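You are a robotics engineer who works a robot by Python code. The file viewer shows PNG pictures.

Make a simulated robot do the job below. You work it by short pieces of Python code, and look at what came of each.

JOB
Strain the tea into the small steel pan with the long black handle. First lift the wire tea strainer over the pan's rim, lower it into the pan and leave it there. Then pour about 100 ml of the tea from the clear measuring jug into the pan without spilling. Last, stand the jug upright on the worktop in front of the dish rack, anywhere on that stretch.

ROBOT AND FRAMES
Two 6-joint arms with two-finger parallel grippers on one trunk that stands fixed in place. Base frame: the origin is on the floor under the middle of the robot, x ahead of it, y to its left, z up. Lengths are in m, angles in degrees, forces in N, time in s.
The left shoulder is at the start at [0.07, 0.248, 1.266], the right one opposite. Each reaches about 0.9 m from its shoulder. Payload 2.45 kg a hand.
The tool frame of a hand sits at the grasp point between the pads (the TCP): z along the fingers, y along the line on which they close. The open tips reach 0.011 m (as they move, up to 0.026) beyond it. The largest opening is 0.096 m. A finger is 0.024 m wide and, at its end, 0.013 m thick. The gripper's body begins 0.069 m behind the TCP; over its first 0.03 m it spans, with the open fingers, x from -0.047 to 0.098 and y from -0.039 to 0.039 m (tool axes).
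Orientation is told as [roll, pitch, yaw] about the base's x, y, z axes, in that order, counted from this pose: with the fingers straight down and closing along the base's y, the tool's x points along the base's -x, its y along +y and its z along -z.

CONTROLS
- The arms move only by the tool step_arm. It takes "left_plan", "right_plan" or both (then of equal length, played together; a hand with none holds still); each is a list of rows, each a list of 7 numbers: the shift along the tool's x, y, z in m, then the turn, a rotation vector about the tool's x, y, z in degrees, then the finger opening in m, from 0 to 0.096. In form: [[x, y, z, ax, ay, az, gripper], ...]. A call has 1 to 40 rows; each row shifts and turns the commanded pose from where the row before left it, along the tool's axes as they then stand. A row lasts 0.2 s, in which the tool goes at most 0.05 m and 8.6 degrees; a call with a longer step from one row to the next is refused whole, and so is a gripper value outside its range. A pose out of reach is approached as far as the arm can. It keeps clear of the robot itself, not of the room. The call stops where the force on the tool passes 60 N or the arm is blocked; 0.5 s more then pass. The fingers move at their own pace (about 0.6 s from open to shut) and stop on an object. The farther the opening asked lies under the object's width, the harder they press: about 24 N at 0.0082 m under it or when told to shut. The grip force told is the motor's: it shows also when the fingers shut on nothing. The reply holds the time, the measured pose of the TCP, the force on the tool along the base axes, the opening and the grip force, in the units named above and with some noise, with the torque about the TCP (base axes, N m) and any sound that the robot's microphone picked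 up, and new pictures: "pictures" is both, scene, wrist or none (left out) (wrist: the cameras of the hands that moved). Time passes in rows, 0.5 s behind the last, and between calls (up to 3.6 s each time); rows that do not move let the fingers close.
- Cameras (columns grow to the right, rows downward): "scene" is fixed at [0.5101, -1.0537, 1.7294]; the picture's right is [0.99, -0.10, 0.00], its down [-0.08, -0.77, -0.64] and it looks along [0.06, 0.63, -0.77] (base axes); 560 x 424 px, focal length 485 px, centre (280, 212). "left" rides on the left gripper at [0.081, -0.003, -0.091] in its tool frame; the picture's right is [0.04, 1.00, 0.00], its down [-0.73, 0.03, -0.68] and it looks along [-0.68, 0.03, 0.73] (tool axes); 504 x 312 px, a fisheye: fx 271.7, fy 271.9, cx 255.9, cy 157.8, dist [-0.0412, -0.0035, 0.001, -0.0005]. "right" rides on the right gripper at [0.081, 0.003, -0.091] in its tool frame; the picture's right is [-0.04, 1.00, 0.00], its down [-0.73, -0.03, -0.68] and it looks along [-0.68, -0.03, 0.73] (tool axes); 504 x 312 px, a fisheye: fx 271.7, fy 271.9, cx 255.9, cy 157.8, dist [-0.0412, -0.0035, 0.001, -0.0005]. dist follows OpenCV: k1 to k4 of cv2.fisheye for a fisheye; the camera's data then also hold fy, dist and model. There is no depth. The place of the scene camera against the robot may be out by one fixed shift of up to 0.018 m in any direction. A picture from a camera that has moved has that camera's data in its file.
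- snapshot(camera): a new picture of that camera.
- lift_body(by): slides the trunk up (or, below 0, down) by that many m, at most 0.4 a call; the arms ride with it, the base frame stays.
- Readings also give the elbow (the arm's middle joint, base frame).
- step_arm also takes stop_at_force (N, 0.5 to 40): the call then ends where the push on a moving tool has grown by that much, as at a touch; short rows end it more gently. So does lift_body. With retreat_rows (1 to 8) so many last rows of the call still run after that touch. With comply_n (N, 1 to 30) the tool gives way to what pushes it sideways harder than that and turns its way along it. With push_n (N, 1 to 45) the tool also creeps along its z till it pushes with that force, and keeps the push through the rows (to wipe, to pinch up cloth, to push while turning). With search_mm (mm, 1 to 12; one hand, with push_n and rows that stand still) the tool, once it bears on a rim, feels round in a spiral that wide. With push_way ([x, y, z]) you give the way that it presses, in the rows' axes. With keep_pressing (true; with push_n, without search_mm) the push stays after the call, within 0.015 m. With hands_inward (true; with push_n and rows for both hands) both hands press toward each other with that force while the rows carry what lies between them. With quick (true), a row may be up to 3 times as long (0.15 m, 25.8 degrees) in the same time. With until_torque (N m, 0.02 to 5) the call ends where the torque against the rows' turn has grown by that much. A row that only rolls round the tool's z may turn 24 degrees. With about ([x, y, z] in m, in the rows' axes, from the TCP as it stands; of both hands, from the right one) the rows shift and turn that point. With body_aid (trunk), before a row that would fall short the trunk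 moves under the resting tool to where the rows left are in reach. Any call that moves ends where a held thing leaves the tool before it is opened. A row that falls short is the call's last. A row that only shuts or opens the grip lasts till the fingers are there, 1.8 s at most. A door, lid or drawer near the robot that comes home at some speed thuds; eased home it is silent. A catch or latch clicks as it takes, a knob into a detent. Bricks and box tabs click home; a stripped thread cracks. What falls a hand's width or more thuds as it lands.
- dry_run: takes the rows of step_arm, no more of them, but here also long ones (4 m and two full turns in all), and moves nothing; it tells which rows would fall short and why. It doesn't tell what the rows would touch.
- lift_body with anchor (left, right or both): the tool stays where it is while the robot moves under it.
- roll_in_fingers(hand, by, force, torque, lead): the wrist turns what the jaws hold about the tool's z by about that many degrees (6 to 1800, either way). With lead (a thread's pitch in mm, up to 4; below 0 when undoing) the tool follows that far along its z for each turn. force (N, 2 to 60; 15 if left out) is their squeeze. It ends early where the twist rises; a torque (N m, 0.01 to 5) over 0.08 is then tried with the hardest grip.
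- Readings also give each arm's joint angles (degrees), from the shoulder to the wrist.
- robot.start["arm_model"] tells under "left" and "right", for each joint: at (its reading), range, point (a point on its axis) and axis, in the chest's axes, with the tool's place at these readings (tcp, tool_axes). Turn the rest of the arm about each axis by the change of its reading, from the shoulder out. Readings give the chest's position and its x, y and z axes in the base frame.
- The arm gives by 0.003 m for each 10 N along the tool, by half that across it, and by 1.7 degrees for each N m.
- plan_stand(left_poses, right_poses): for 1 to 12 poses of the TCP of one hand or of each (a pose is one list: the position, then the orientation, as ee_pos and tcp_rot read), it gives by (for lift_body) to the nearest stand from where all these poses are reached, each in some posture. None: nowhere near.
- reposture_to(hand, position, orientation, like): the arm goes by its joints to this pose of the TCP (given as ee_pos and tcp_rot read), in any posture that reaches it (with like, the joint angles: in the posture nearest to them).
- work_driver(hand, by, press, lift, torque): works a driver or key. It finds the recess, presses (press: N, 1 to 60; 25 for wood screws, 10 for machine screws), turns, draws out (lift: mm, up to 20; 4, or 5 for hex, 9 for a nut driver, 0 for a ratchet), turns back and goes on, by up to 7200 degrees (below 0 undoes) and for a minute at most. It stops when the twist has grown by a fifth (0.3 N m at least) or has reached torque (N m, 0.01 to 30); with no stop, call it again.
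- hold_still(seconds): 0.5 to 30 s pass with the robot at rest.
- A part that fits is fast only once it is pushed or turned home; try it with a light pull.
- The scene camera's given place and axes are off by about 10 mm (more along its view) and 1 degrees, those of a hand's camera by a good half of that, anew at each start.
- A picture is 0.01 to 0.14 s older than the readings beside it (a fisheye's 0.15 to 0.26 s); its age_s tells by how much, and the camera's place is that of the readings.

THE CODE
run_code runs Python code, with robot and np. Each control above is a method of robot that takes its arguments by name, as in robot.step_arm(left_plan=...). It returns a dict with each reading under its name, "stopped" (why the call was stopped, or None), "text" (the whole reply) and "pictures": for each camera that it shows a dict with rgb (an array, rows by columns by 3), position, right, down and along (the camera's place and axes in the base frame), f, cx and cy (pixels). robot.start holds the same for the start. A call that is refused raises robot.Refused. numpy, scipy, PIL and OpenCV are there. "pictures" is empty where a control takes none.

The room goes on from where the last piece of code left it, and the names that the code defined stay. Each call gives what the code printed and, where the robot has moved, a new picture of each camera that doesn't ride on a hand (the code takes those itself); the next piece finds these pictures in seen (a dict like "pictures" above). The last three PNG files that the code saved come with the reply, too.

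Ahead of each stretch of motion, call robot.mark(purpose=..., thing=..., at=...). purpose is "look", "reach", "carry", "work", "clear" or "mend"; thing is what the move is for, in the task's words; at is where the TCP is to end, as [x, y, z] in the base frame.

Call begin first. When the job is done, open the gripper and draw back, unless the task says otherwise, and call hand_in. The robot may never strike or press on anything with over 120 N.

Request:
begin()

```text
The code runs in /workdir/runs/start0.
time_s: 0.0
left_ee_pos: [0.564, 0.2472, 1.2011]
left_tcp_rot: [0.1, 0.2, 0.1]
left_contact_force: [0.0, -0.3, 0.4]
left_moment: [0.0, -0.01, -0.04]
left_gripper_width: 0.0961
left_grasp_force: 0.0
left_joint angles: [148.8, 0.1, 0.0, 95.5, -0.1, -53.2, 0.0]
left_elbow: [0.2892, 0.2482, 1.5719]
right_ee_pos: [0.4407, -0.4888, 1.2018]
right_tcp_rot: [0.0, 0.2, 0.1]
right_contact_force: [0.7, 0.7, 0.1]
right_moment: [-0.04, 0.01, 0.02]
right_gripper_width: 0.0961
right_grasp_force: 0.0
right_joint angles: [170.3, 49.3, 0.0, 106.9, -52.9, -69.6, 13.6]
right_elbow: [0.1427, -0.5326, 1.5024]
trunk travel left (down, up): [-0.75, 0.09]
chest position: [0.0044, -0.0024, 1.2648]
chest axes: [[1.0, 0.0, -0.0032], [0.0, 1.0, 0.0013], [0.0032, -0.0013, 1.0]]
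at 0 s; pictures: scene
```

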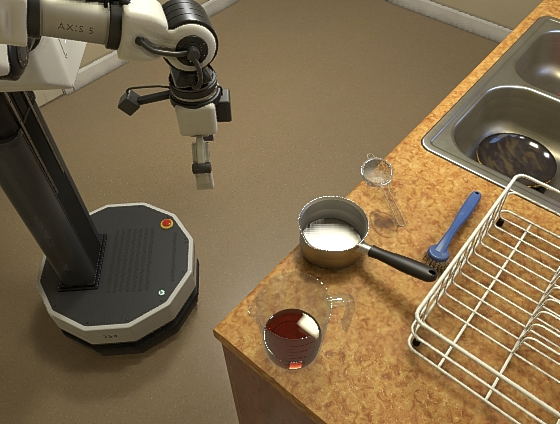

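```python
import json, os
from PIL import Image
print(os.getcwd())
for k,v in robot.start.items():
    if k!='pictures': print(k, v)
S0={}
for c in ['scene','left','right']:
    r=robot.snapshot(camera=c)
    p=r['pictures'][c]; S0[c]=p
    print(c,{k:v for k,v in p.items() if k!='rgb'})
    im=Image.fromarray(p['rgb']); im.resize((im.width*2,im.height*2),Image.LANCZOS).save(f'{c}0.png')
```

```text
/workdir/runs/start0
stopped None
text time_s: 0.0
left_ee_pos: [0.564, 0.2472, 1.2011]
left_tcp_rot: [0.1, 0.2, 0.1]
left_contact_force: [0.0, -0.3, 0.4]
left_moment: [0.0, -0.01, -0.04]
left_gripper_width: 0.0961
left_grasp_force: 0.0
left_joint angles: [148.8, 0.1, 0.0, 95.5, -0.1, -53.2, 0.0]
left_elbow: [0.2892, 0.2482, 1.5719]
right_ee_pos: [0.4407, -0.4888, 1.2018]
right_tcp_rot: [0.0, 0.2, 0.1]
right_contact_force: [0.7, 0.7, 0.1]
right_moment: [-0.04, 0.01, 0.02]
right_gripper_width: 0.0961
right_grasp_force: 0.0
right_joint angles: [170.3, 49.3, 0.0, 106.9, -52.9, -69.6, 13.6]
right_elbow: [0.1427, -0.5326, 1.5024]
trunk travel left (down, up): [-0.75, 0.09]
chest position: [0.0044, -0.0024, 1.2648]
chest axes: [[1.0, 0.0, -0.0032], [0.0, 1.0, 0.0013], [0.0032, -0.0013, 1.0]]
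time_s 0.0
left_ee_pos [0.564, 0.2472, 1.2011]
left_tcp_rot [0.1, 0.2, 0.1]
left_contact_force [0.0, -0.3, 0.4]
left_moment [0.0, -0.01, -0.04]
left_gripper_width 0.0961
left_grasp_force 0.0
left_joint angles [148.8, 0.1, 0.0, 95.5, -0.1, -53.2, 0.0]
left_elbow [0.2892, 0.2482, 1.5719]
right_ee_pos [0.4407, -0.4888, 1.2018]
right_tcp_rot [0.0, 0.2, 0.1]
right_contact_force [0.7, 0.7, 0.1]
right_moment [-0.04, 0.01, 0.02]
right_gripper_width 0.0961
right_grasp_force 0.0
right_joint angles [170.3, 49.3, 0.0, 106.9, -52.9, -69.6, 13.6]
right_elbow [0.1427, -0.5326, 1.5024]
trunk travel left (down, up) [-0.75, 0.09]
chest position [0.0044, -0.0024, 1.2648]
chest axes [[1.0, 0.0, -0.0032], [0.0, 1.0, 0.0013], [0.0032, -0.0013, 1.0]]
arm_model {'left': {'at': [148.8, 0.08, 0.0, 95.49, -0.05, -53.18, -0.01], 'range': [[-66.0, 170.0], [-23.0, 147.0], [0.0, 0.0], [2.0, 144.0], [-164.0, 164.0], [-115.0, 115.0], [-172.0, 172.0]], 'point': [[0.0659, 0.1776, 0.0002], [0.0659, 0.2499, 0.0001], [0.124, 0.2502, 0.0968], [0.2861, 0.2508, 0.3062], [0.3846, 0.2508, 0.2719], [0.5547, 0.2506, 0.146], [0.555, 0.2505, 0.091]], 'axis': [[0.0, -1.0, 0.0013], [-0.8571, 0.0007, 0.5152], [0.0, 0.0, 0.0], [-0.0007, 1.0, -0.0025], [-0.8038, 0.0009, 0.5948], [0.0001, -1.0, 0.0018], [-0.0055, 0.0017, 1.0]], 'slides': [False, False, False, False, False, False, False], 'tcp': [0.5558, 0.2503, -0.0606], 'tool_axes': [[-1.0, 0.0, -0.0055], [0.0001, 1.0, -0.0017], [0.0055, -0.0017, -1.0]]}, 'right': {'at': [170.27, 49.33, 0.0, 106.89, -52.92, -69.63, 13.59], 'range': [[-66.0, 170.0], [-23.0, 147.0], [0.0, 0.0], [2.0, 144.0], [-164.0, 164.0], [-115.0, 115.0], [-172.0, 172.0]], 'point': [[0.0659, -0.1742, 0.0007], [0.0659, -0.2465, 0.0008], [0.0781, -0.332, 0.0734], [0.1371, -0.5312, 0.2376], [0.24, -0.5318,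 0.2207], [0.433, -0.4853, 0.1476], [0.4332, -0.4854, 0.0926]], 'axis': [[0.0, -1.0, 0.0013], [0.9862, -0.0002, -0.1657], [0.0, 0.0, 0.0], [0.1257, 0.6527, 0.7471], [0.9123, 0.2199, -0.3456], [0.2352, -0.9719, 0.0025], [0.0032, -0.0018, -1.0]], 'slides': [False, False, False, False, False, False, False], 'tcp': [0.4337, -0.4857, -0.059], 'tool_axes': [[-1.0, -0.0003, -0.0032], [-0.0003, 1.0, -0.0018], [0.0032, -0.0018, -1.0]]}}
scene {'position': array([ 0.5101, -1.0537,  1.7294]), 'right': array([ 0.995 , -0.1001,  0.    ]), 'down': array([-0.0772, -0.7668, -0.6372]), 'along': array([ 0.0638,  0.634 , -0.7707]), 'f': 484.6, 'cx': 280.0, 'cy': 212.0, 'age_s': 0.101}
left {'position': array([0.4822, 0.244 , 1.2929]), 'right': array([-3.930e-02,  9.992e-01,  5.000e-04]), 'down': array([0.7343, 0.0285, 0.6782]), 'along': array([ 0.6776,  0.0269, -0.7349]), 'f': 271.7, 'cx': 255.9, 'cy': 157.8, 'fy': 271.9, 'dist': array([-0.0412, -0.0035,  0.001 , -0.0005]), 'model': 'fisheye', 'age_s': 0.192}
right {'position': array([ 0.3599, -0.4865,  1.292 ]), 'right': array([0.0414, 0.9991, 0.0021]), 'down': array([ 0.7356, -0.0319,  0.6766]), 'along': array([ 0.6761, -0.0264, -0.7363]), 'f': 271.7, 'cx': 255.9, 'cy': 157.8, 'fy': 271.9, 'dist': array([-0.0412, -0.0035,  0.001 , -0.0005]), 'model': 'fisheye', 'age_s': 0.169}
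at 0 s; pictures: scene0.png, left0.png, right0.png
```

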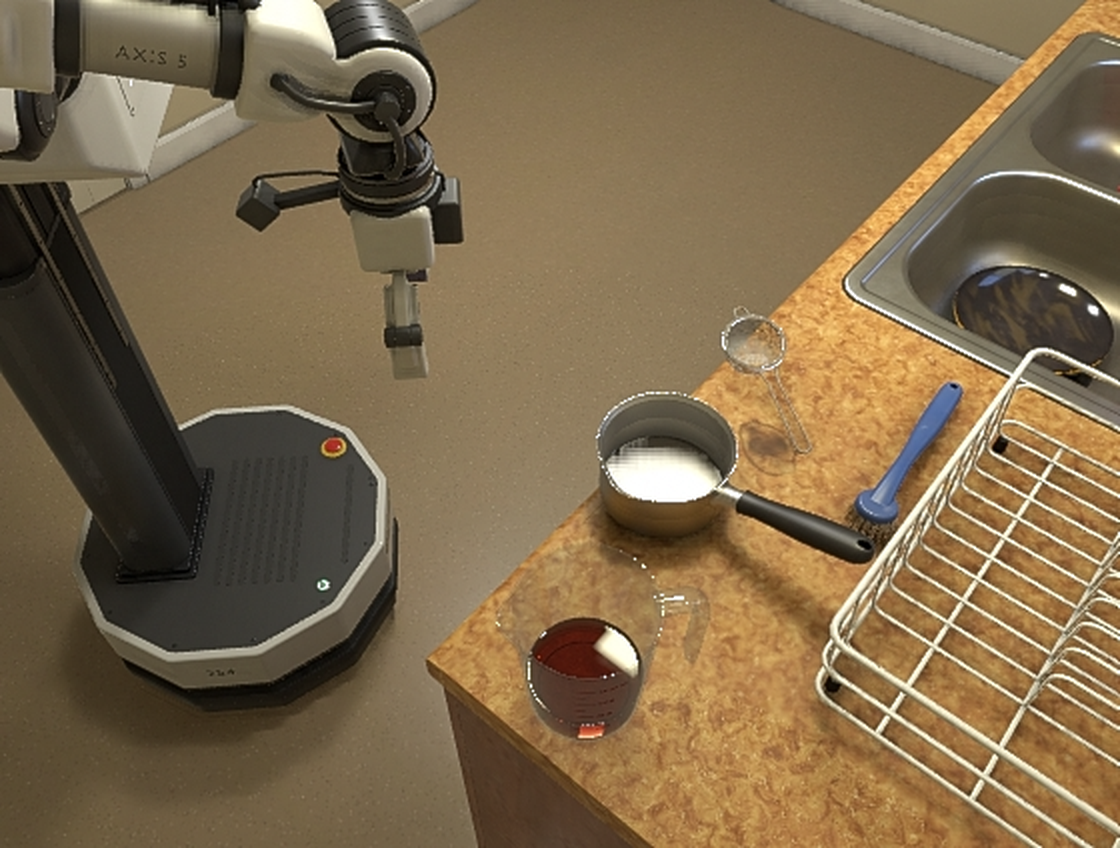

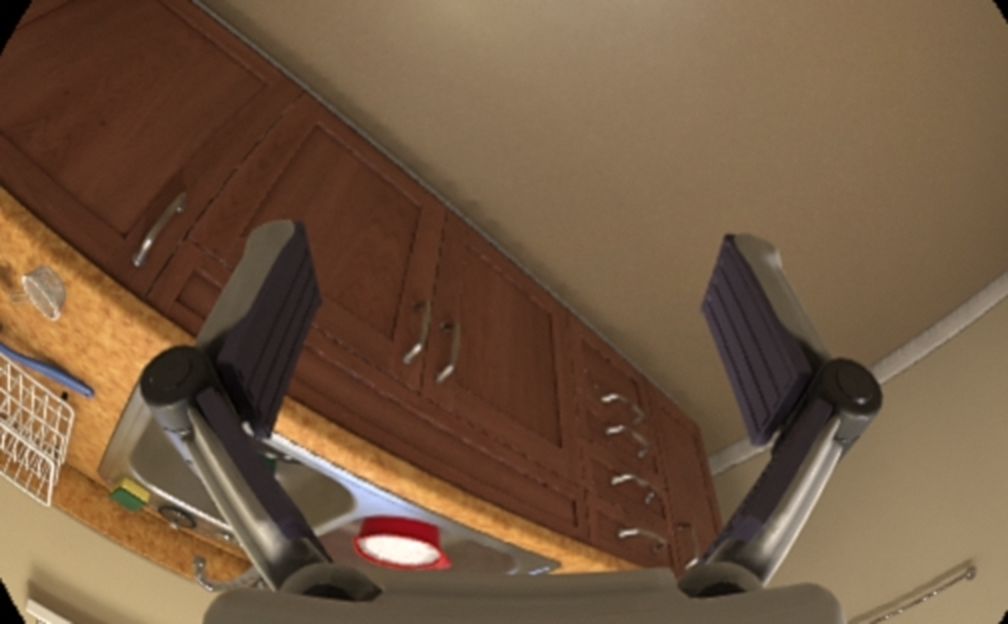

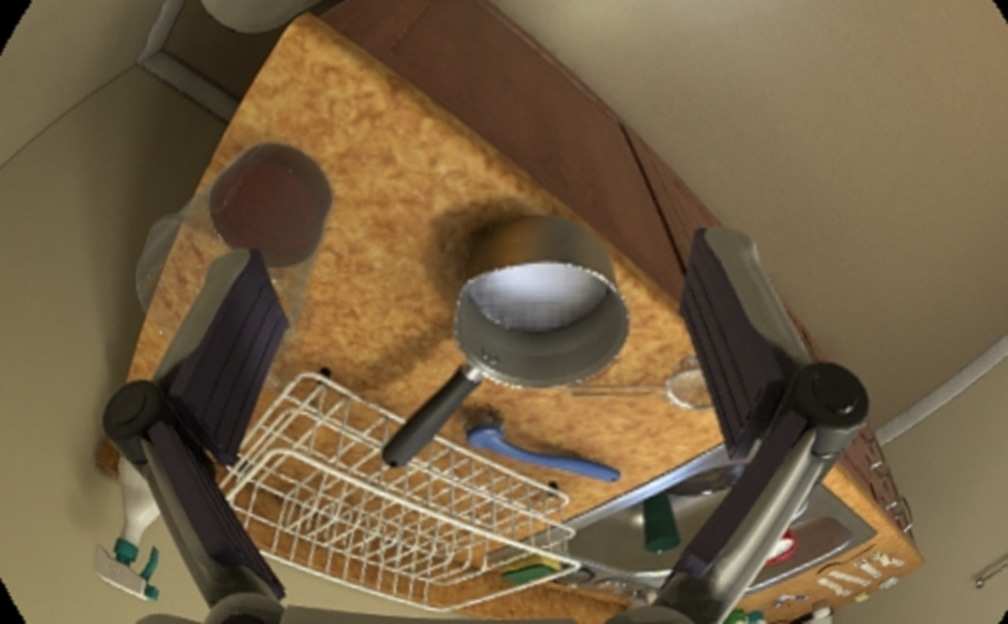

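```python
import cv2
from scipy.spatial.transform import Rotation as Rot
def ray(p,u,v):
    if p.get('model')=='fisheye':
        K=np.array([[p['f'],0,p['cx']],[0,p['fy'],p['cy']],[0,0,1.]])
        xd=(u-p['cx'])/p['f']; yd=(v-p['cy'])/p['fy']; td=np.hypot(xd,yd); k=p['dist']
        t=td
        for _ in range(30):
            t=td/(1+k[0]*t**2+k[1]*t**4+k[2]*t**6+k[3]*t**8)
        s=np.sin(t)/td if td>1e-9 else 1
        d=np.array([xd*s,yd*s,np.cos(t)])
    else:
        d=np.array([(u-p['cx'])/p['f'],(v-p['cy'])/p['f'],1.])
    w=d[0]*np.array(p['right'])+d[1]*np.array(p['down'])+d[2]*np.array(p['along'])
    return np.array(p['position']),w/np.linalg.norm(w)
def proj(p,X):
    X=np.atleast_2d(X)-np.array(p['position'])
    x=X@np.array(p['right']);y=X@np.array(p['down']);z=X@np.array(p['along'])
    if p.get('model')=='fisheye':
        r=np.hypot(x,y);t=np.arctan2(r,z);k=p['dist']
        td=t*(1+k[0]*t**2+k[1]*t**4+k[2]*t**6+k[3]*t**8)
        return np.stack([p['cx']+p['f']*td*x/r,p['cy']+p['fy']*td*y/r],1)
    return np.stack([p['cx']+p['f']*x/z,p['cy']+p['f']*y/z],1)
def onz(p,u,v,z):
    o,d=ray(p,u,v); return o+d*(z-o[2])/d[2]
def tri(*obs):
    A=np.zeros((3,3));b=np.zeros(3);L=[]
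    for p,u,v in obs:
        o,d=ray(p,u,v);M=np.eye(3)-np.outer(d,d);A+=M;b+=M@o;L.append((o,M))
    X=np.linalg.solve(A,b)
    return X.round(4),[round(float(np.linalg.norm(M@(X-o))),4) for o,M in L]
from PIL import ImageDraw
def crop(p,box,s,name,pts=None,grid=True,gam=1.0):
    rgb=p['rgb'] if isinstance(p,dict) else p
    if gam!=1: rgb=(255*(rgb/255.)**gam)
    im=Image.fromarray(np.asarray(rgb).astype(np.uint8)).crop(box); im=im.resize((im.width*s,im.height*s),Image.BICUBIC)
    d=ImageDraw.Draw(im)
    if grid:
        for u in range((box[0]//10+1)*10,box[2],10):
            x=(u-box[0]+.5)*s; d.line([x,0,x,6],fill='cyan'); d.text((x-8,7),str(u),fill='cyan')
        for v in range((box[1]//10+1)*10,box[3],10):
            y=(v-box[1]+.5)*s; d.line([0,y,6,y],fill='cyan'); d.text((8,y-5),str(v),fill='cyan')
    if pts is not None:
        for u,v in pts:
            x=(u-box[0]+.5)*s;y=(v-box[1]+.5)*s; d.ellipse([x-1.5,y-1.5,x+1.5,y+1.5],fill='lime')
    im.save(name)
def avg(c,n=8):
    ps=[robot.snapshot(camera=c)['pictures'][c] for _ in range(n)]
    p=dict(ps[-1]); p['rgb']=np.mean([q['rgb'].astype(float) for q in ps],0); 
    for k in ['position','right','down','along']: p[k]=np.mean([q[k] for q in ps],0)
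    return p
A0={c:avg(c) for c in ['scene','left','right']}
crop(A0['scene'],(330,140,430,250),9,'a.png')
crop(A0['scene'],(235,255,370,385),8,'b.png')
crop(A0['right'],(50,50,190,190),7,'c.png')
```

```text
at 0 s; pictures: a.png, b.png, c.png
```

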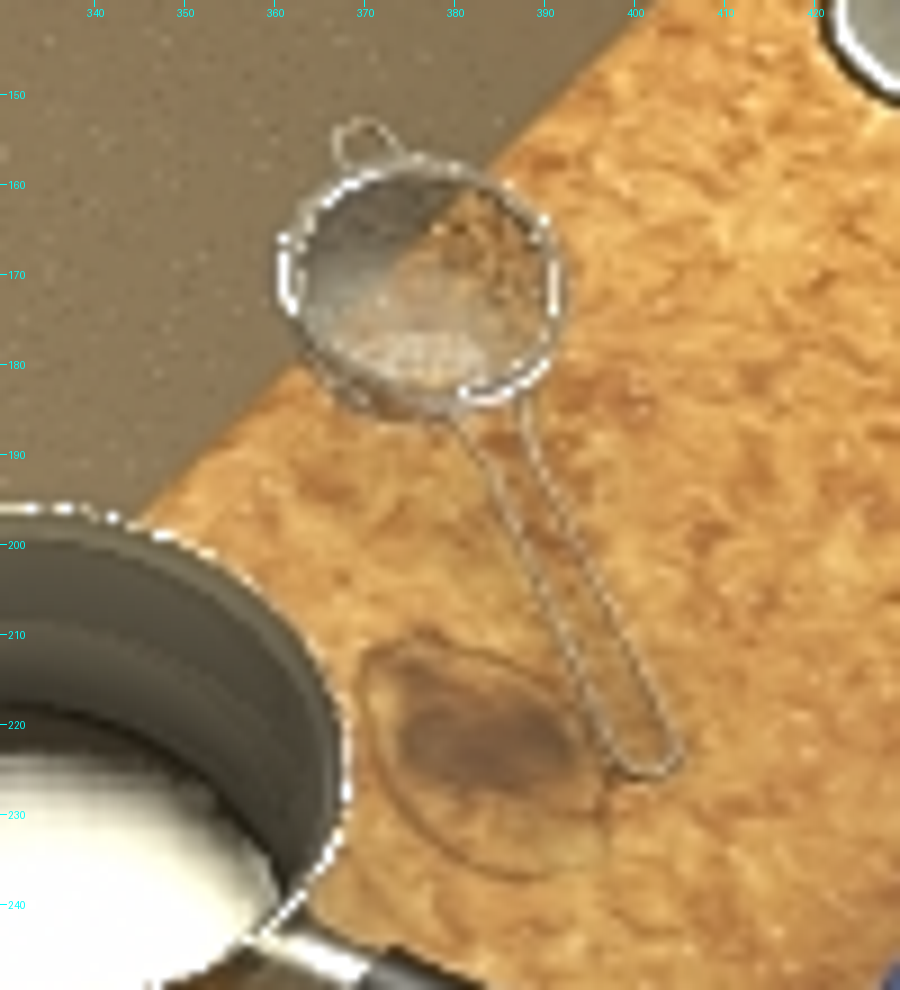

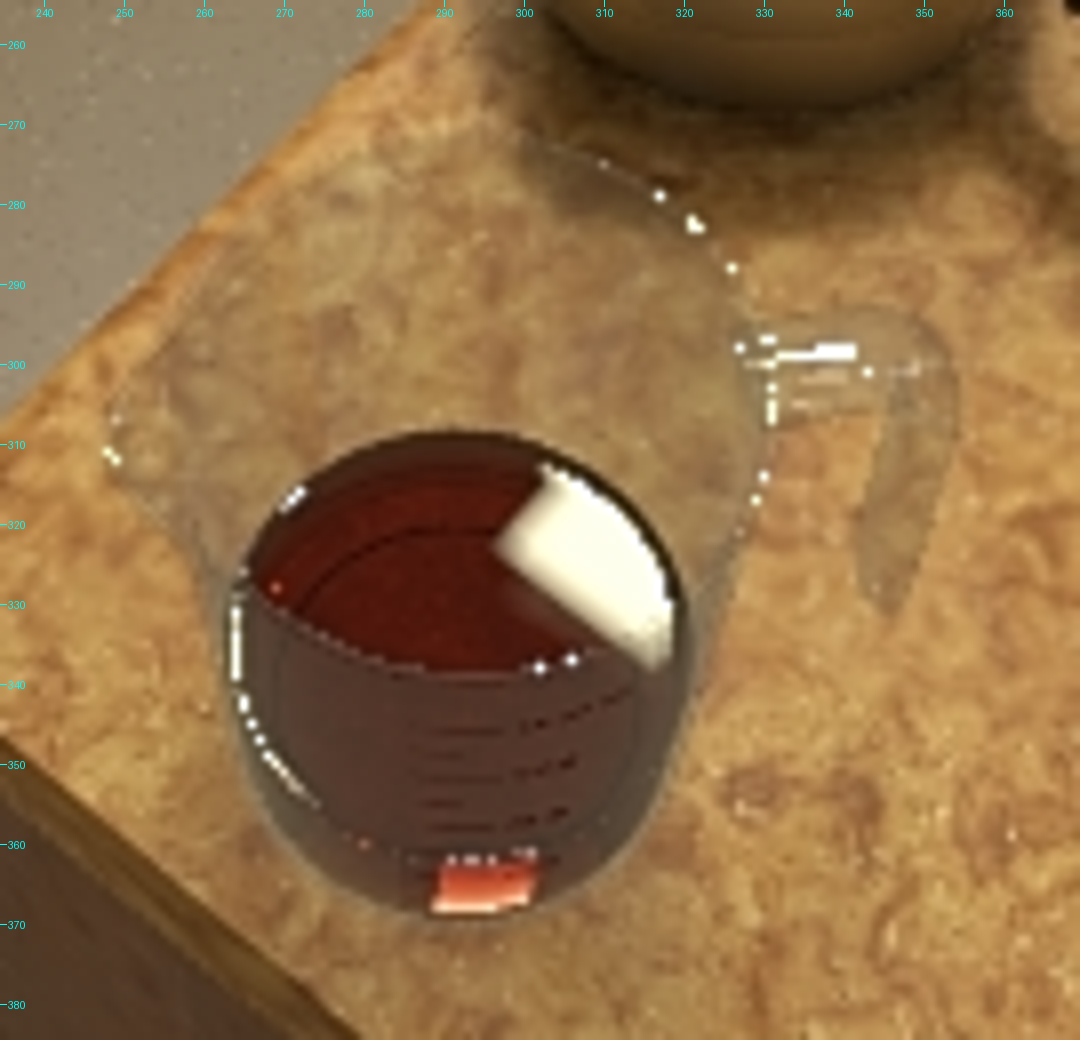

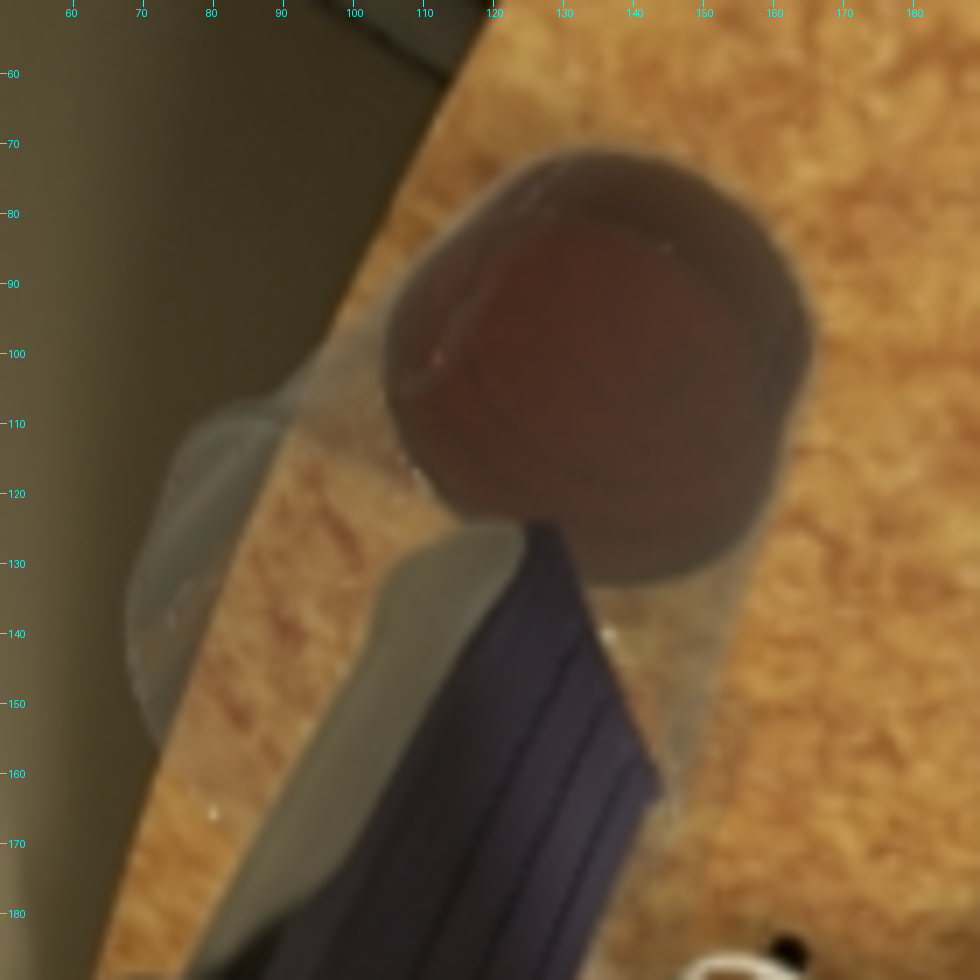

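```python
crop(A0['right'],(180,95,370,250),6,'a.png')
crop(A0['left'],(0,110,70,220),9,'b.png')
crop(A0['scene'],(285,180,495,300),6,'c.png')
```

```text
at 0 s; pictures: a.png, b.png, c.png
```

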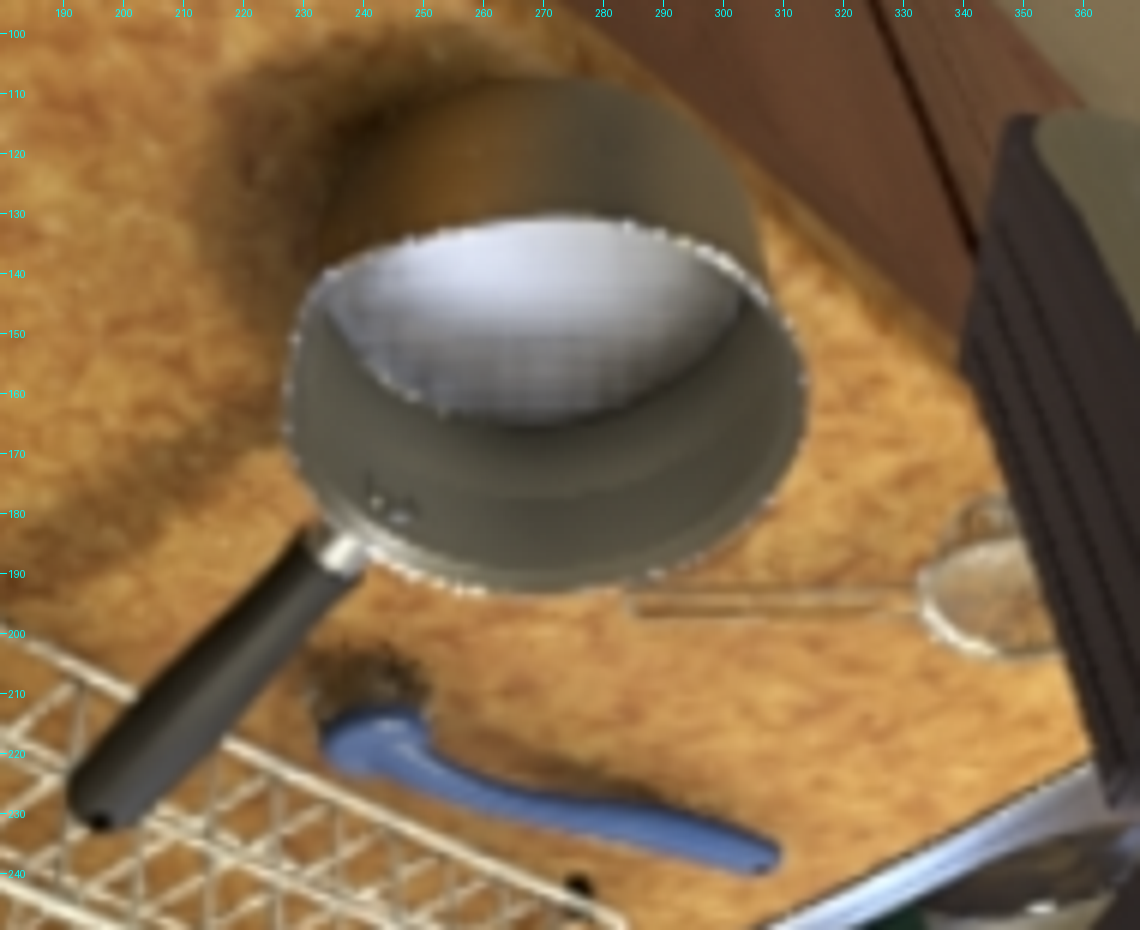

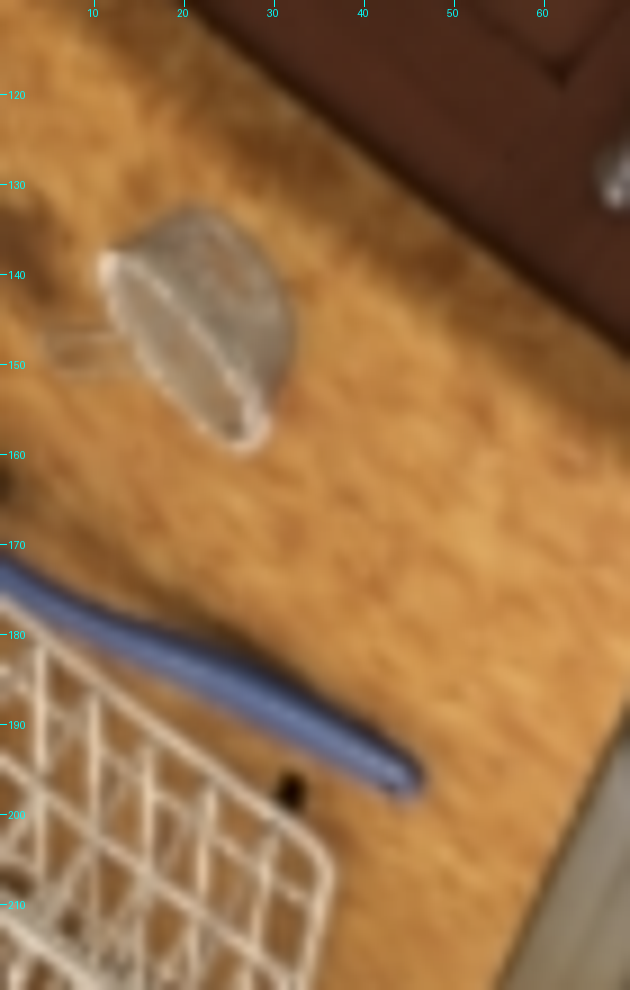

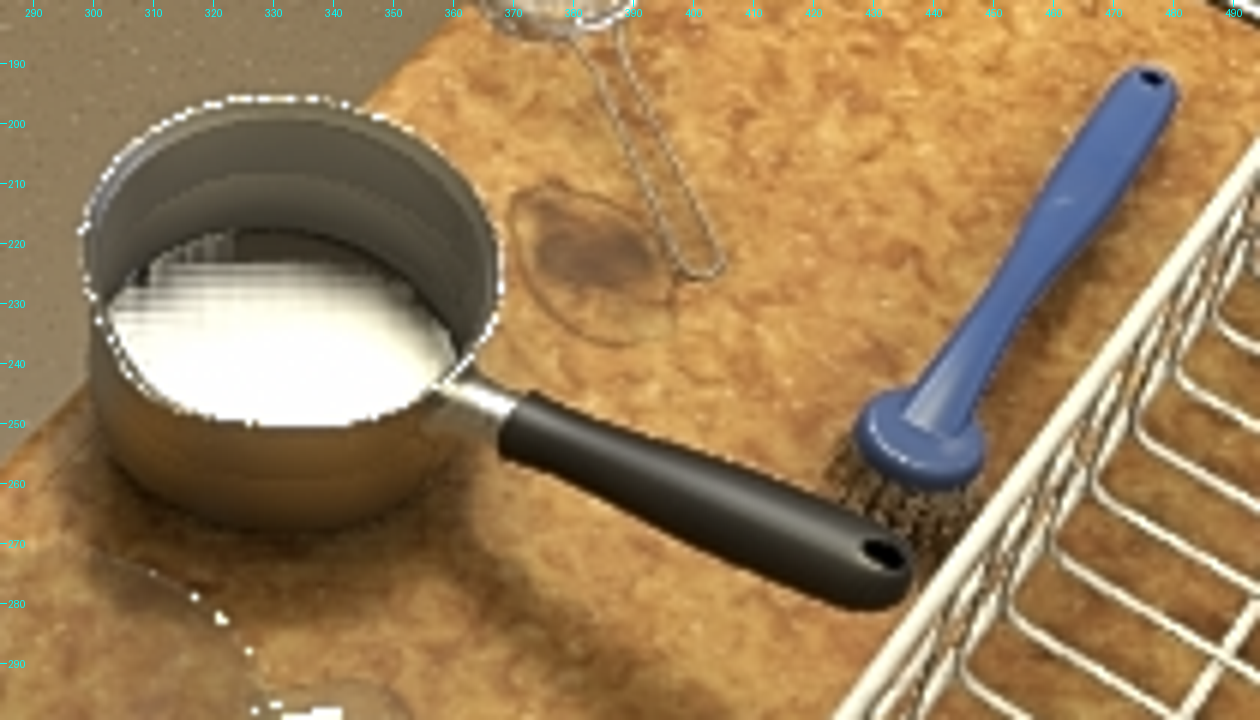

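```python
sc,rt,lf=A0['scene'],A0['right'],A0['left']
print('panhole',tri((sc,431.5,271.5),(rt,196,231.5)))
print('brushhole',tri((sc,476.3,192.3),(rt,306.5,238.5),(lf,43.5,196.5)))
print('brushhole rl',tri((rt,306.5,238.5),(lf,43.5,196.5)))
print('corner',tri((sc,213.5,331),(rt,151,6.5)))
print('foot1',tri((sc,416,343),(rt,162,186)))
print('foot2',tri((sc,500,222),(rt,276,242),(lf,32,197.5)))
print('foot2 rl',tri((rt,276,242),(lf,32,197.5)))
print('str end',tri((sc,402,225.5),(rt,284,195)))
print('str c',tri((sc,376.3,170.5),(rt,348,194),(lf,19.5,148.5)))
print('str c rl',tri((rt,348,194),(lf,19.5,148.5)))
print('pan c',tri((sc,333,223),(rt,270.5,162)))
crop(sc,(170,70,260,150),8,'a.png')
crop(sc,(195,310,255,370),10,'b.png')
crop(rt,(120,0,200,60),10,'c.png')
```

```text
panhole (array([ 0.8183, -0.6243,  1.009 ]), [0.0023, 0.0023])
brushhole (array([ 1.0126, -0.3773,  0.9211]), [0.0065, 0.0055, 0.0044])
brushhole rl (array([ 1.0041, -0.3747,  0.9233]), [0.0015, 0.0015])
corner (array([ 0.4197, -0.6424,  0.895 ]), [0.0082, 0.0082])
foot1 (array([ 0.7868, -0.7105,  0.913 ]), [0.0026, 0.0026])
foot2 (array([ 1.036 , -0.4606,  0.9154]), [0.0065, 0.0063, 0.0044])
foot2 rl (array([ 1.0272, -0.4575,  0.9175]), [0.0026, 0.0026])
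str end (array([ 0.8356, -0.4405,  0.9034]), [0.0021, 0.0021])
str c (array([ 0.7961, -0.3116,  0.9459]), [0.0069, 0.0053, 0.0039])
str c rl (array([ 0.7901, -0.3107,  0.9473]), [0.0019, 0.0019])
pan c (array([ 0.6723, -0.4717,  0.9688]), [0.0047, 0.0047])
at 0 s; pictures: a.png, b.png, c.png
```

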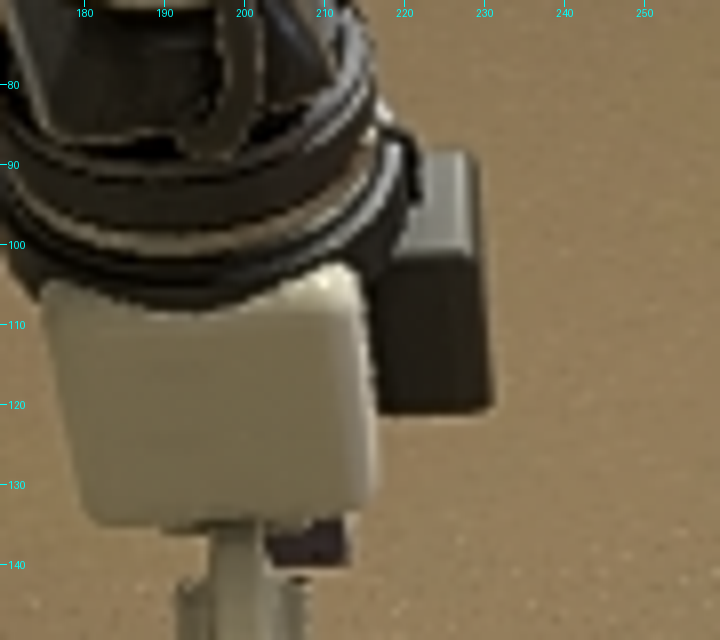

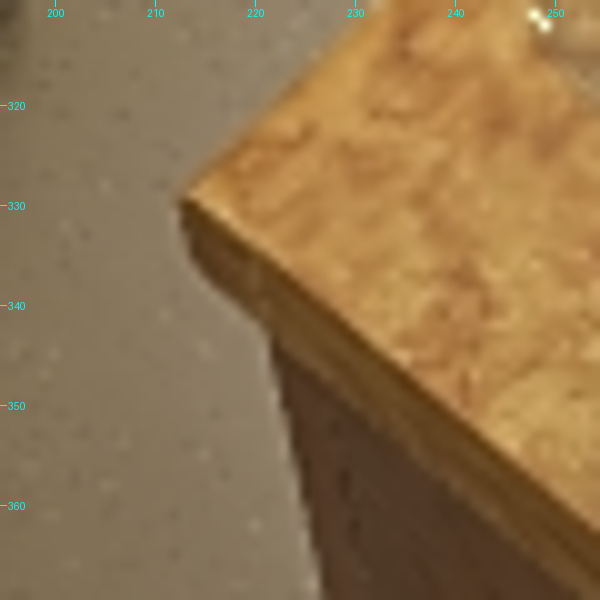

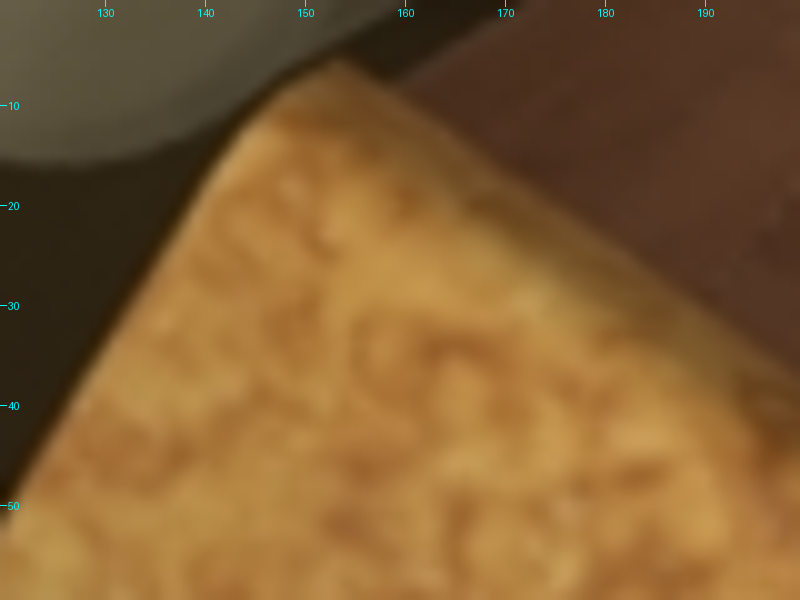

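```python
print('corner',tri((sc,212.5,329),(rt,145,11)))
def topview(p,z,x0=0.35,x1=1.15,y0=-0.95,y1=-0.15,res=0.001):
    xs=np.arange(x0,x1,res);ys=np.arange(y1,y0,-res)
    X,Y=np.meshgrid(xs,ys);P=np.stack([X.ravel(),Y.ravel(),np.full(X.size,z)],1)
    uv=proj(p,P).reshape(*X.shape,2).astype(np.float32)
    return cv2.remap(np.asarray(p['rgb']).astype(np.float32),uv[...,0],uv[...,1],cv2.INTER_CUBIC).clip(0,255)
def savetop(T,name,x0=0.35,y1=-0.15,res=0.001,step=0.05):
    im=Image.fromarray(T.astype(np.uint8));d=ImageDraw.Draw(im)
    for x in np.arange(np.ceil(x0/step)*step,x0+T.shape[1]*res,step):
        u=(x-x0)/res;d.line([u,0,u,8],fill='cyan');d.text((u-10,10),f'{x:.2f}',fill='cyan')
        for y in np.arange(np.floor(y1/step)*step,y1-T.shape[0]*res,-step):
            v=(y1-y)/res;d.ellipse([u-1,v-1,u+1,v+1],fill='cyan')
    for y in np.arange(np.floor(y1/step)*step,y1-T.shape[0]*res,-step):
        v=(y1-y)/res;d.line([0,v,8,v],fill='cyan');d.text((10,v-5),f'{y:.2f}',fill='cyan')
    im.save(name)
savetop(topview(sc,0.905),'a.png');savetop(topview(rt,0.905),'b.png');savetop(topview(lf,0.905),'c.png')
```

```text
corner (array([ 0.421 , -0.6464,  0.9122]), [0.0067, 0.0067])
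at 0 s; pictures: a.png, b.png, c.png
```

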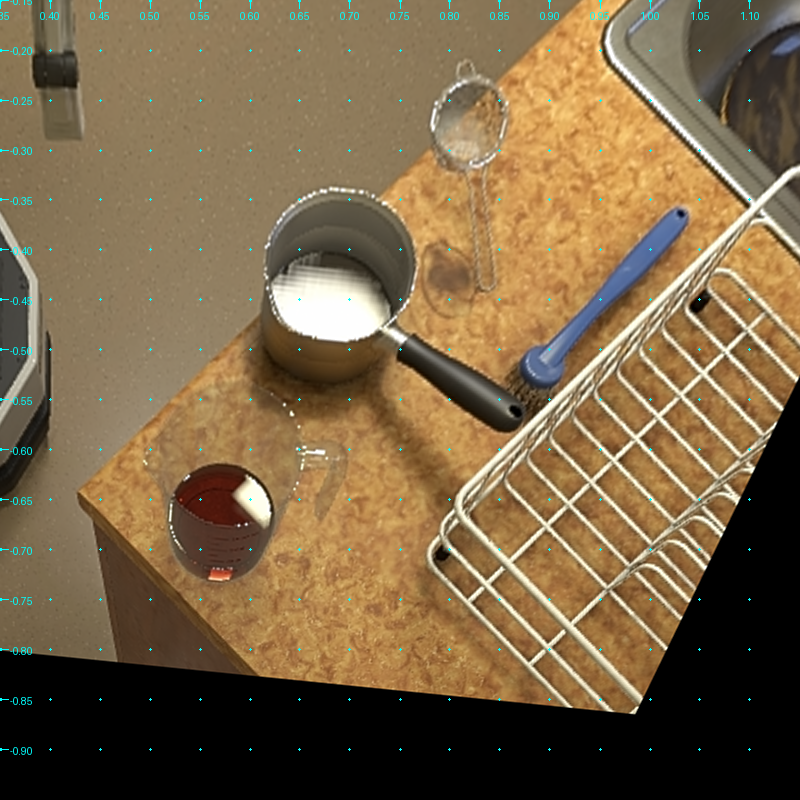

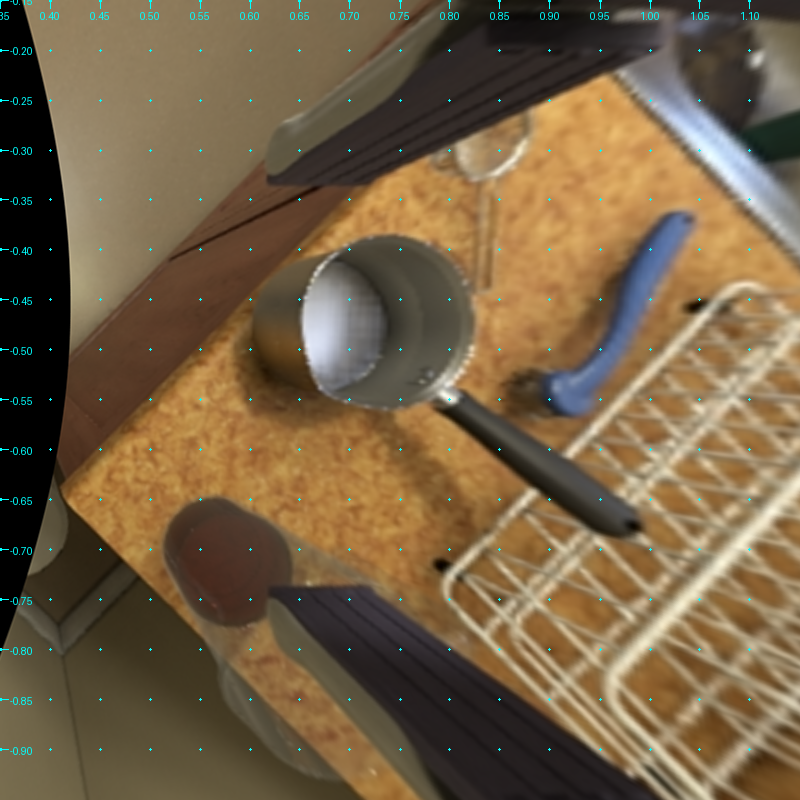

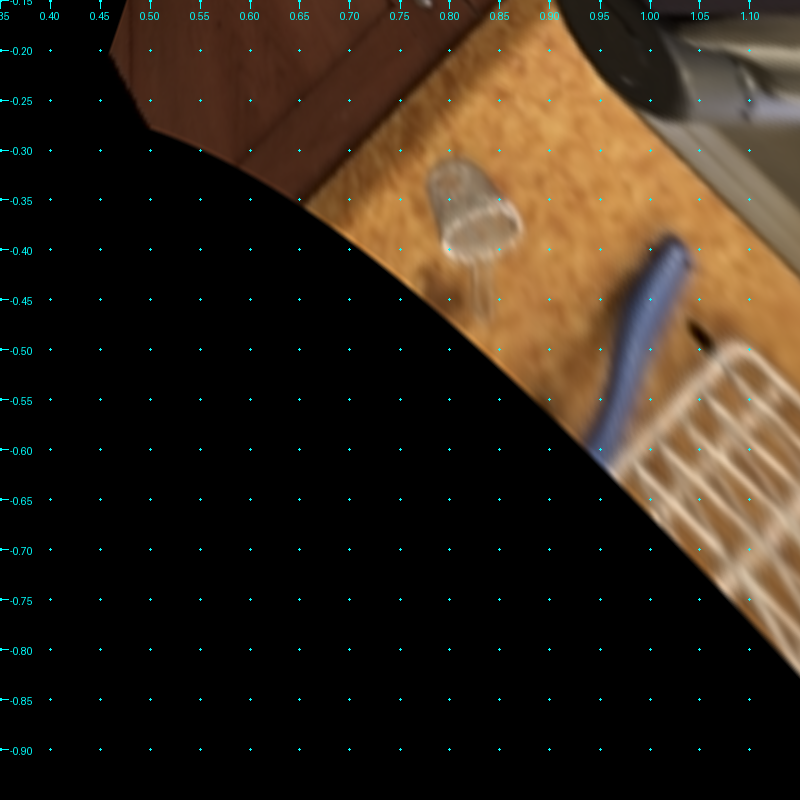

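```python
from scipy.optimize import least_squares
AM=robot.start['arm_model']['right']
CH0=np.array(robot.start['chest position']); CA=np.array(robot.start['chest axes']).T
def fk(q,dz=0,full=False):
    R=np.eye(3);t=np.zeros(3);pts=[]
    for i in range(7):
        a=np.array(AM['axis'][i]);p=np.array(AM['point'][i]);pts.append(R@p+t)
        if np.linalg.norm(a)<.5: continue
        Ri=Rot.from_rotvec(a/np.linalg.norm(a)*np.radians(q[i]-AM['at'][i])).as_matrix()
        t=R@(p-Ri@p)+t;R=R@Ri
    P=CA@(R@np.array(AM['tcp'])+t)+CH0+[0,0,dz];RR=CA@R@np.array(AM['tool_axes']).T
    if full: return P,RR,[CA@x+CH0+[0,0,dz] for x in pts]
    return P,RR
R00=np.diag([-1.,1,-1])
def rpy2R(r): return Rot.from_euler('xyz',r,degrees=True).as_matrix()@R00
def R2rpy(R): return Rot.from_matrix(R@R00.T).as_euler('xyz',degrees=True)
idx=[0,1,3,4,5,6];lo=np.array(AM['range'])[idx,0];hi=np.array(AM['range'])[idx,1];lo[2]=11
def ik(P,R,dz,q0):
    def f(x):
        q=np.zeros(7);q[idx]=x;p,r=fk(q,dz)
        return np.r_[(p-P)*1000,np.degrees(Rot.from_matrix(r@R.T).as_rotvec())*3]
    s=least_squares(f,np.clip(np.array(q0)[idx],lo+.01,hi-.01),bounds=(lo,hi))
    q=np.zeros(7);q[idx]=s.x;return q,np.linalg.norm(s.fun)
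q0=np.array(robot.start['right_joint angles'])
print(fk(q0), rpy2R(robot.start['right_tcp_rot']))
def circ(c,r,n=np.array([0,0,1.]),N=360):
    n=np.array(n,float);n/=np.linalg.norm(n);a=np.cross(n,[0,1,0.]);a/=np.linalg.norm(a);b=np.cross(n,a)
    t=np.linspace(0,2*np.pi,N,endpoint=False)[:,None];return np.array(c)+r*(np.cos(t)*a+np.sin(t)*b)
def curve_res(p,P3,pts):
    uv=proj(p,P3);out=[]
    for x in pts:
        d=np.linalg.norm(uv-x,axis=1);i=d.argmin();t=uv[(i+1)%len(uv)]-uv[i-1];t/=np.linalg.norm(t)+1e-12
        out.append(t[0]*(x[1]-uv[i,1])-t[1]*(x[0]-uv[i,0]))
    return np.array(out)
pan_sc=[(298,219),(303,207),(314,199),(330,196),(347,199),(360,208),(368,223),(366,235),(358,243.5),(343,250),(326,250.3),(310,244),(301,233)]
pan_rt=[(227.5,163),(229,150),(234.5,140),(250,133.7),(270,130.5),(285,132),(300,138),(310,148),(313.7,160),(308,178),(290,190),(272,193),(255,192.3),(232,178)]
s=least_squares(lambda x:np.r_[curve_res(sc,circ(x[:3],x[3]),pan_sc),curve_res(rt,circ(x[:3],x[3]),pan_rt)],[.67,-.47,.97,.07]);print('pan',s.x,np.abs(s.fun).mean())
jug_sc=[(310,275),(317,279),(321.5,282.5),(326,288),(331,305),(330,314),(329,317),(306,337),(302,338),(290,339),(278,335),(268,329),(262,285),(275,275.5),(290,272)]
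for z in [1.0,1.02,1.04,1.06]:
    s=least_squares(lambda x:curve_res(sc,circ([x[0],x[1],z],x[2]),jug_sc),[.56,-.68,.06]);print('jugrim',z,s.x,np.abs(s.fun).mean())
liq_sc=[(291,308.3),(275,313),(265.5,325),(264,338),(268,349),(306,312),(316,321),(320,333)]
for z in [.94,.95,.96,.97]:
    s=least_squares(lambda x:curve_res(sc,circ([x[0],x[1],z],x[2]),liq_sc),[.56,-.68,.05]);print('liq',z,s.x,np.abs(s.fun).mean())
base_sc=[(293,370),(280,367),(270,359),(305,366.5),(314,357)]
s=least_squares(lambda x:curve_res(sc,circ([x[0],x[1],.912],x[2]),base_sc),[.56,-.68,.05]);print('base',s.x,np.abs(s.fun).mean())
```

```text
(array([ 0.43801371, -0.48788604,  1.204064  ]), array([[-1.00000991e+00, -2.28322454e-04,  8.41868881e-04],
       [-2.18866940e-04,  1.00000233e+00, -5.52495732e-04],
       [-8.42285153e-04, -5.51724652e-04, -1.00001220e+00]])) [[-9.99992385e-01 -1.74532837e-03 -3.49064610e-03]
 [-1.74531773e-03  9.99998477e-01 -6.09233293e-06]
 [ 3.49065142e-03  0.00000000e+00 -9.99993908e-01]]
pan [ 0.66997606 -0.47373206  0.97564398  0.07120036] 1.2262801675314334
jugrim 1.0 [ 0.57307827 -0.65517795  0.06369723] 0.2300747392872486
jugrim 1.02 [ 0.57135142 -0.66610534  0.06195067] 0.23007473919940608
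jugrim 1.04 [ 0.56962456 -0.67703273  0.0602041 ] 0.2300747392135584
jugrim 1.06 [ 0.56789771 -0.68796013  0.05845754] 0.23007473928452657
liq 0.94 [ 0.56840133 -0.68136152  0.04957754] 0.12687797742247708
liq 0.95 [ 0.56766278 -0.68607825  0.0489495 ] 0.1268779783727652
liq 0.96 [ 0.56692422 -0.69079497  0.04832146] 0.12687797734117265
liq 0.97 [ 0.56618567 -0.6955117   0.04769342] 0.1268779773913298
base [ 0.56699254 -0.68954467  0.04550948] 0.1338013366294986
at 0 s; pictures: none, as the robot has not moved
```

```python
def unit(v): v=np.array(v,float);return v/np.linalg.norm(v)
def mkR(z,y):
    z=unit(z);y=np.array(y,float);y=unit(y-z*(y@z));return np.stack([np.cross(y,z),y,z],1)
C=np.array([0.792,-0.312,0.946]);E=np.array([0.833,-0.441,0.913])
h=unit(E-C);hh=unit([h[0],h[1],0]);n=np.array([-hh[1],hh[0],0]);print(h,n)
G=C+h*0.058
for dz in [-.08,-.12,-.16]:
  for al,b in [(0,20),(5,18),(10,15),(10,18),(15,15),(15,12)]:
    z=Rot.from_rotvec(hh*-np.radians(b)).apply([0,0,-1.]) 
    if z@n<0: z=Rot.from_rotvec(hh*np.radians(b)).apply([0,0,-1.])
    y=-np.cross(hh,z);y=y if y@n<0 else -y
    z=z*np.cos(np.radians(al))+hh*np.sin(np.radians(al))
    R=mkR(z,y);P=G-z*0.017
    q,e=ik(P,R,dz,[110,20,0,40,0,-60,-90]);print(dz,al,b,q.round(0),round(e,1),R2rpy(R).round(0))
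print('jug')
for dz in [-.0,-.08,-.12,-.16]:
  for t in [20,30,40]:
    R=mkR([0,-np.cos(np.radians(t)),-np.sin(np.radians(t))],[-1,0,0]);P=np.array([.65,-.685,1.01])
    q,e=ik(P,R,dz,[110,20,0,40,0,-60,-90]);print(dz,t,q.round(0),round(e,1),R[:,0].round(2),fk(q,dz,True)[2][3].round(2))
```

```text
[ 0.29427943 -0.92590356 -0.23685905] [0.95302276 0.30289871 0.        ]
-0.08 0 20 [  99.   12.    0.   28.   10.  -54. -124.] 0.0 [-20.   0. 108.]
-0.08 5 18 [ 101.   10.    0.   31.    3.  -51. -119.] 0.0 [-18.   5. 106.]
-0.08 10 15 [ 100.    8.    0.   29.   -5.  -53. -112.] 0.0 [-15.  10. 105.]
-0.08 10 18 [ 103.    9.    0.   37.   -4.  -45. -113.] 0.0 [-18.  10. 105.]
-0.08 15 15 [ 102.    7.    0.   35.  -12.  -48. -106.] 0.0 [-16.  14. 104.]
-0.08 15 12 [  98.    6.    0.   26.  -12.  -56. -107.] 0.0 [-12.  15. 104.]
-0.12 0 20 [ 103.   12.    0.   29.    8.  -57. -124.] 0.0 [-20.   0. 108.]
-0.12 5 18 [ 105.   10.    0.   32.    2.  -54. -118.] 0.0 [-18.   5. 106.]
-0.12 10 15 [ 104.    8.    0.   30.   -5.  -56. -112.] 0.0 [-15.  10. 105.]
-0.12 10 18 [ 107.    9.    0.   38.   -5.  -48. -113.] 0.0 [-18.  10. 105.]
-0.12 15 15 [ 106.    7.    0.   36.  -12.  -51. -107.] 0.0 [-16.  14. 104.]
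-0.12 15 12 [ 102.    6.    0.   27.  -12.  -59. -108.] 0.0 [-12.  15. 104.]
-0.16 0 20 [ 106.   12.    0.   28.    7.  -60. -123.] 0.0 [-20.   0. 108.]
-0.16 5 18 [ 108.   10.    0.   31.    1.  -58. -118.] 0.0 [-18.   5. 106.]
-0.16 10 15 [ 107.    8.    0.   29.   -6.  -60. -113.] 0.0 [-15.  10. 105.]
-0.16 10 18 [ 110.    9.    0.   38.   -5.  -52. -113.] 0.0 [-18.  10. 105.]
-0.16 15 15 [ 109.    7.    0.   35.  -12.  -54. -107.] 0.0 [-16.  14. 104.]
-0.16 15 12 [ 105.    6.    0.   26.  -12.  -63. -109.] 0.0 [-12.  15. 104.]
jug
-0.0 20 [ 95.  23.   0.  47. -91. -61. -52.] 0.0 [ 0.   -0.34  0.94] [ 0.42 -0.4   1.27]
-0.0 30 [ 99.  25.   0.  49. -83. -56. -60.] 0.0 [ 0.   -0.5   0.87] [ 0.41 -0.41  1.29]
-0.0 40 [102.  27.   0.  47. -71. -52. -71.] 0.0 [ 0.   -0.64  0.77] [ 0.4  -0.42  1.3 ]
-0.08 20 [107.  25.   0.  56. -94. -64. -55.] 0.0 [ 0.   -0.34  0.94] [ 0.41 -0.41  1.26]
-0.08 30 [110.  26.   0.  55. -85. -59. -63.] 0.0 [ 0.   -0.5   0.87] [ 0.4  -0.42  1.27]
-0.08 40 [112.  28.   0.  52. -73. -56. -74.] 0.0 [ 0.   -0.64  0.77] [ 0.39 -0.43  1.28]
-0.12 20 [112.  25.   0.  58. -95. -65. -57.] 0.0 [ 0.   -0.34  0.94] [ 0.4  -0.41  1.24]
-0.12 30 [115.  27.   0.  57. -85. -61. -66.] 0.0 [ 0.   -0.5   0.87] [ 0.39 -0.42  1.26]
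-0.12 40 [117.  28.   0.  53. -72. -58. -77.] 0.0 [ 0.   -0.64  0.77] [ 0.38 -0.43  1.27]
-0.16 20 [117.  26.   0.  59. -95. -67. -61.] 0.0 [ 0.   -0.34  0.94] [ 0.39 -0.41  1.23]
-0.16 30 [119.  27.   0.  57. -84. -63. -70.] 0.0 [ 0.   -0.5   0.87] [ 0.38 -0.42  1.24]
-0.16 40 [120.  28.   0.  53. -72. -61. -81.] 0.0 [ 0.   -0.64  0.77] [ 0.37 -0.43  1.25]
at 0 s; pictures: none, as the robot has not moved
```

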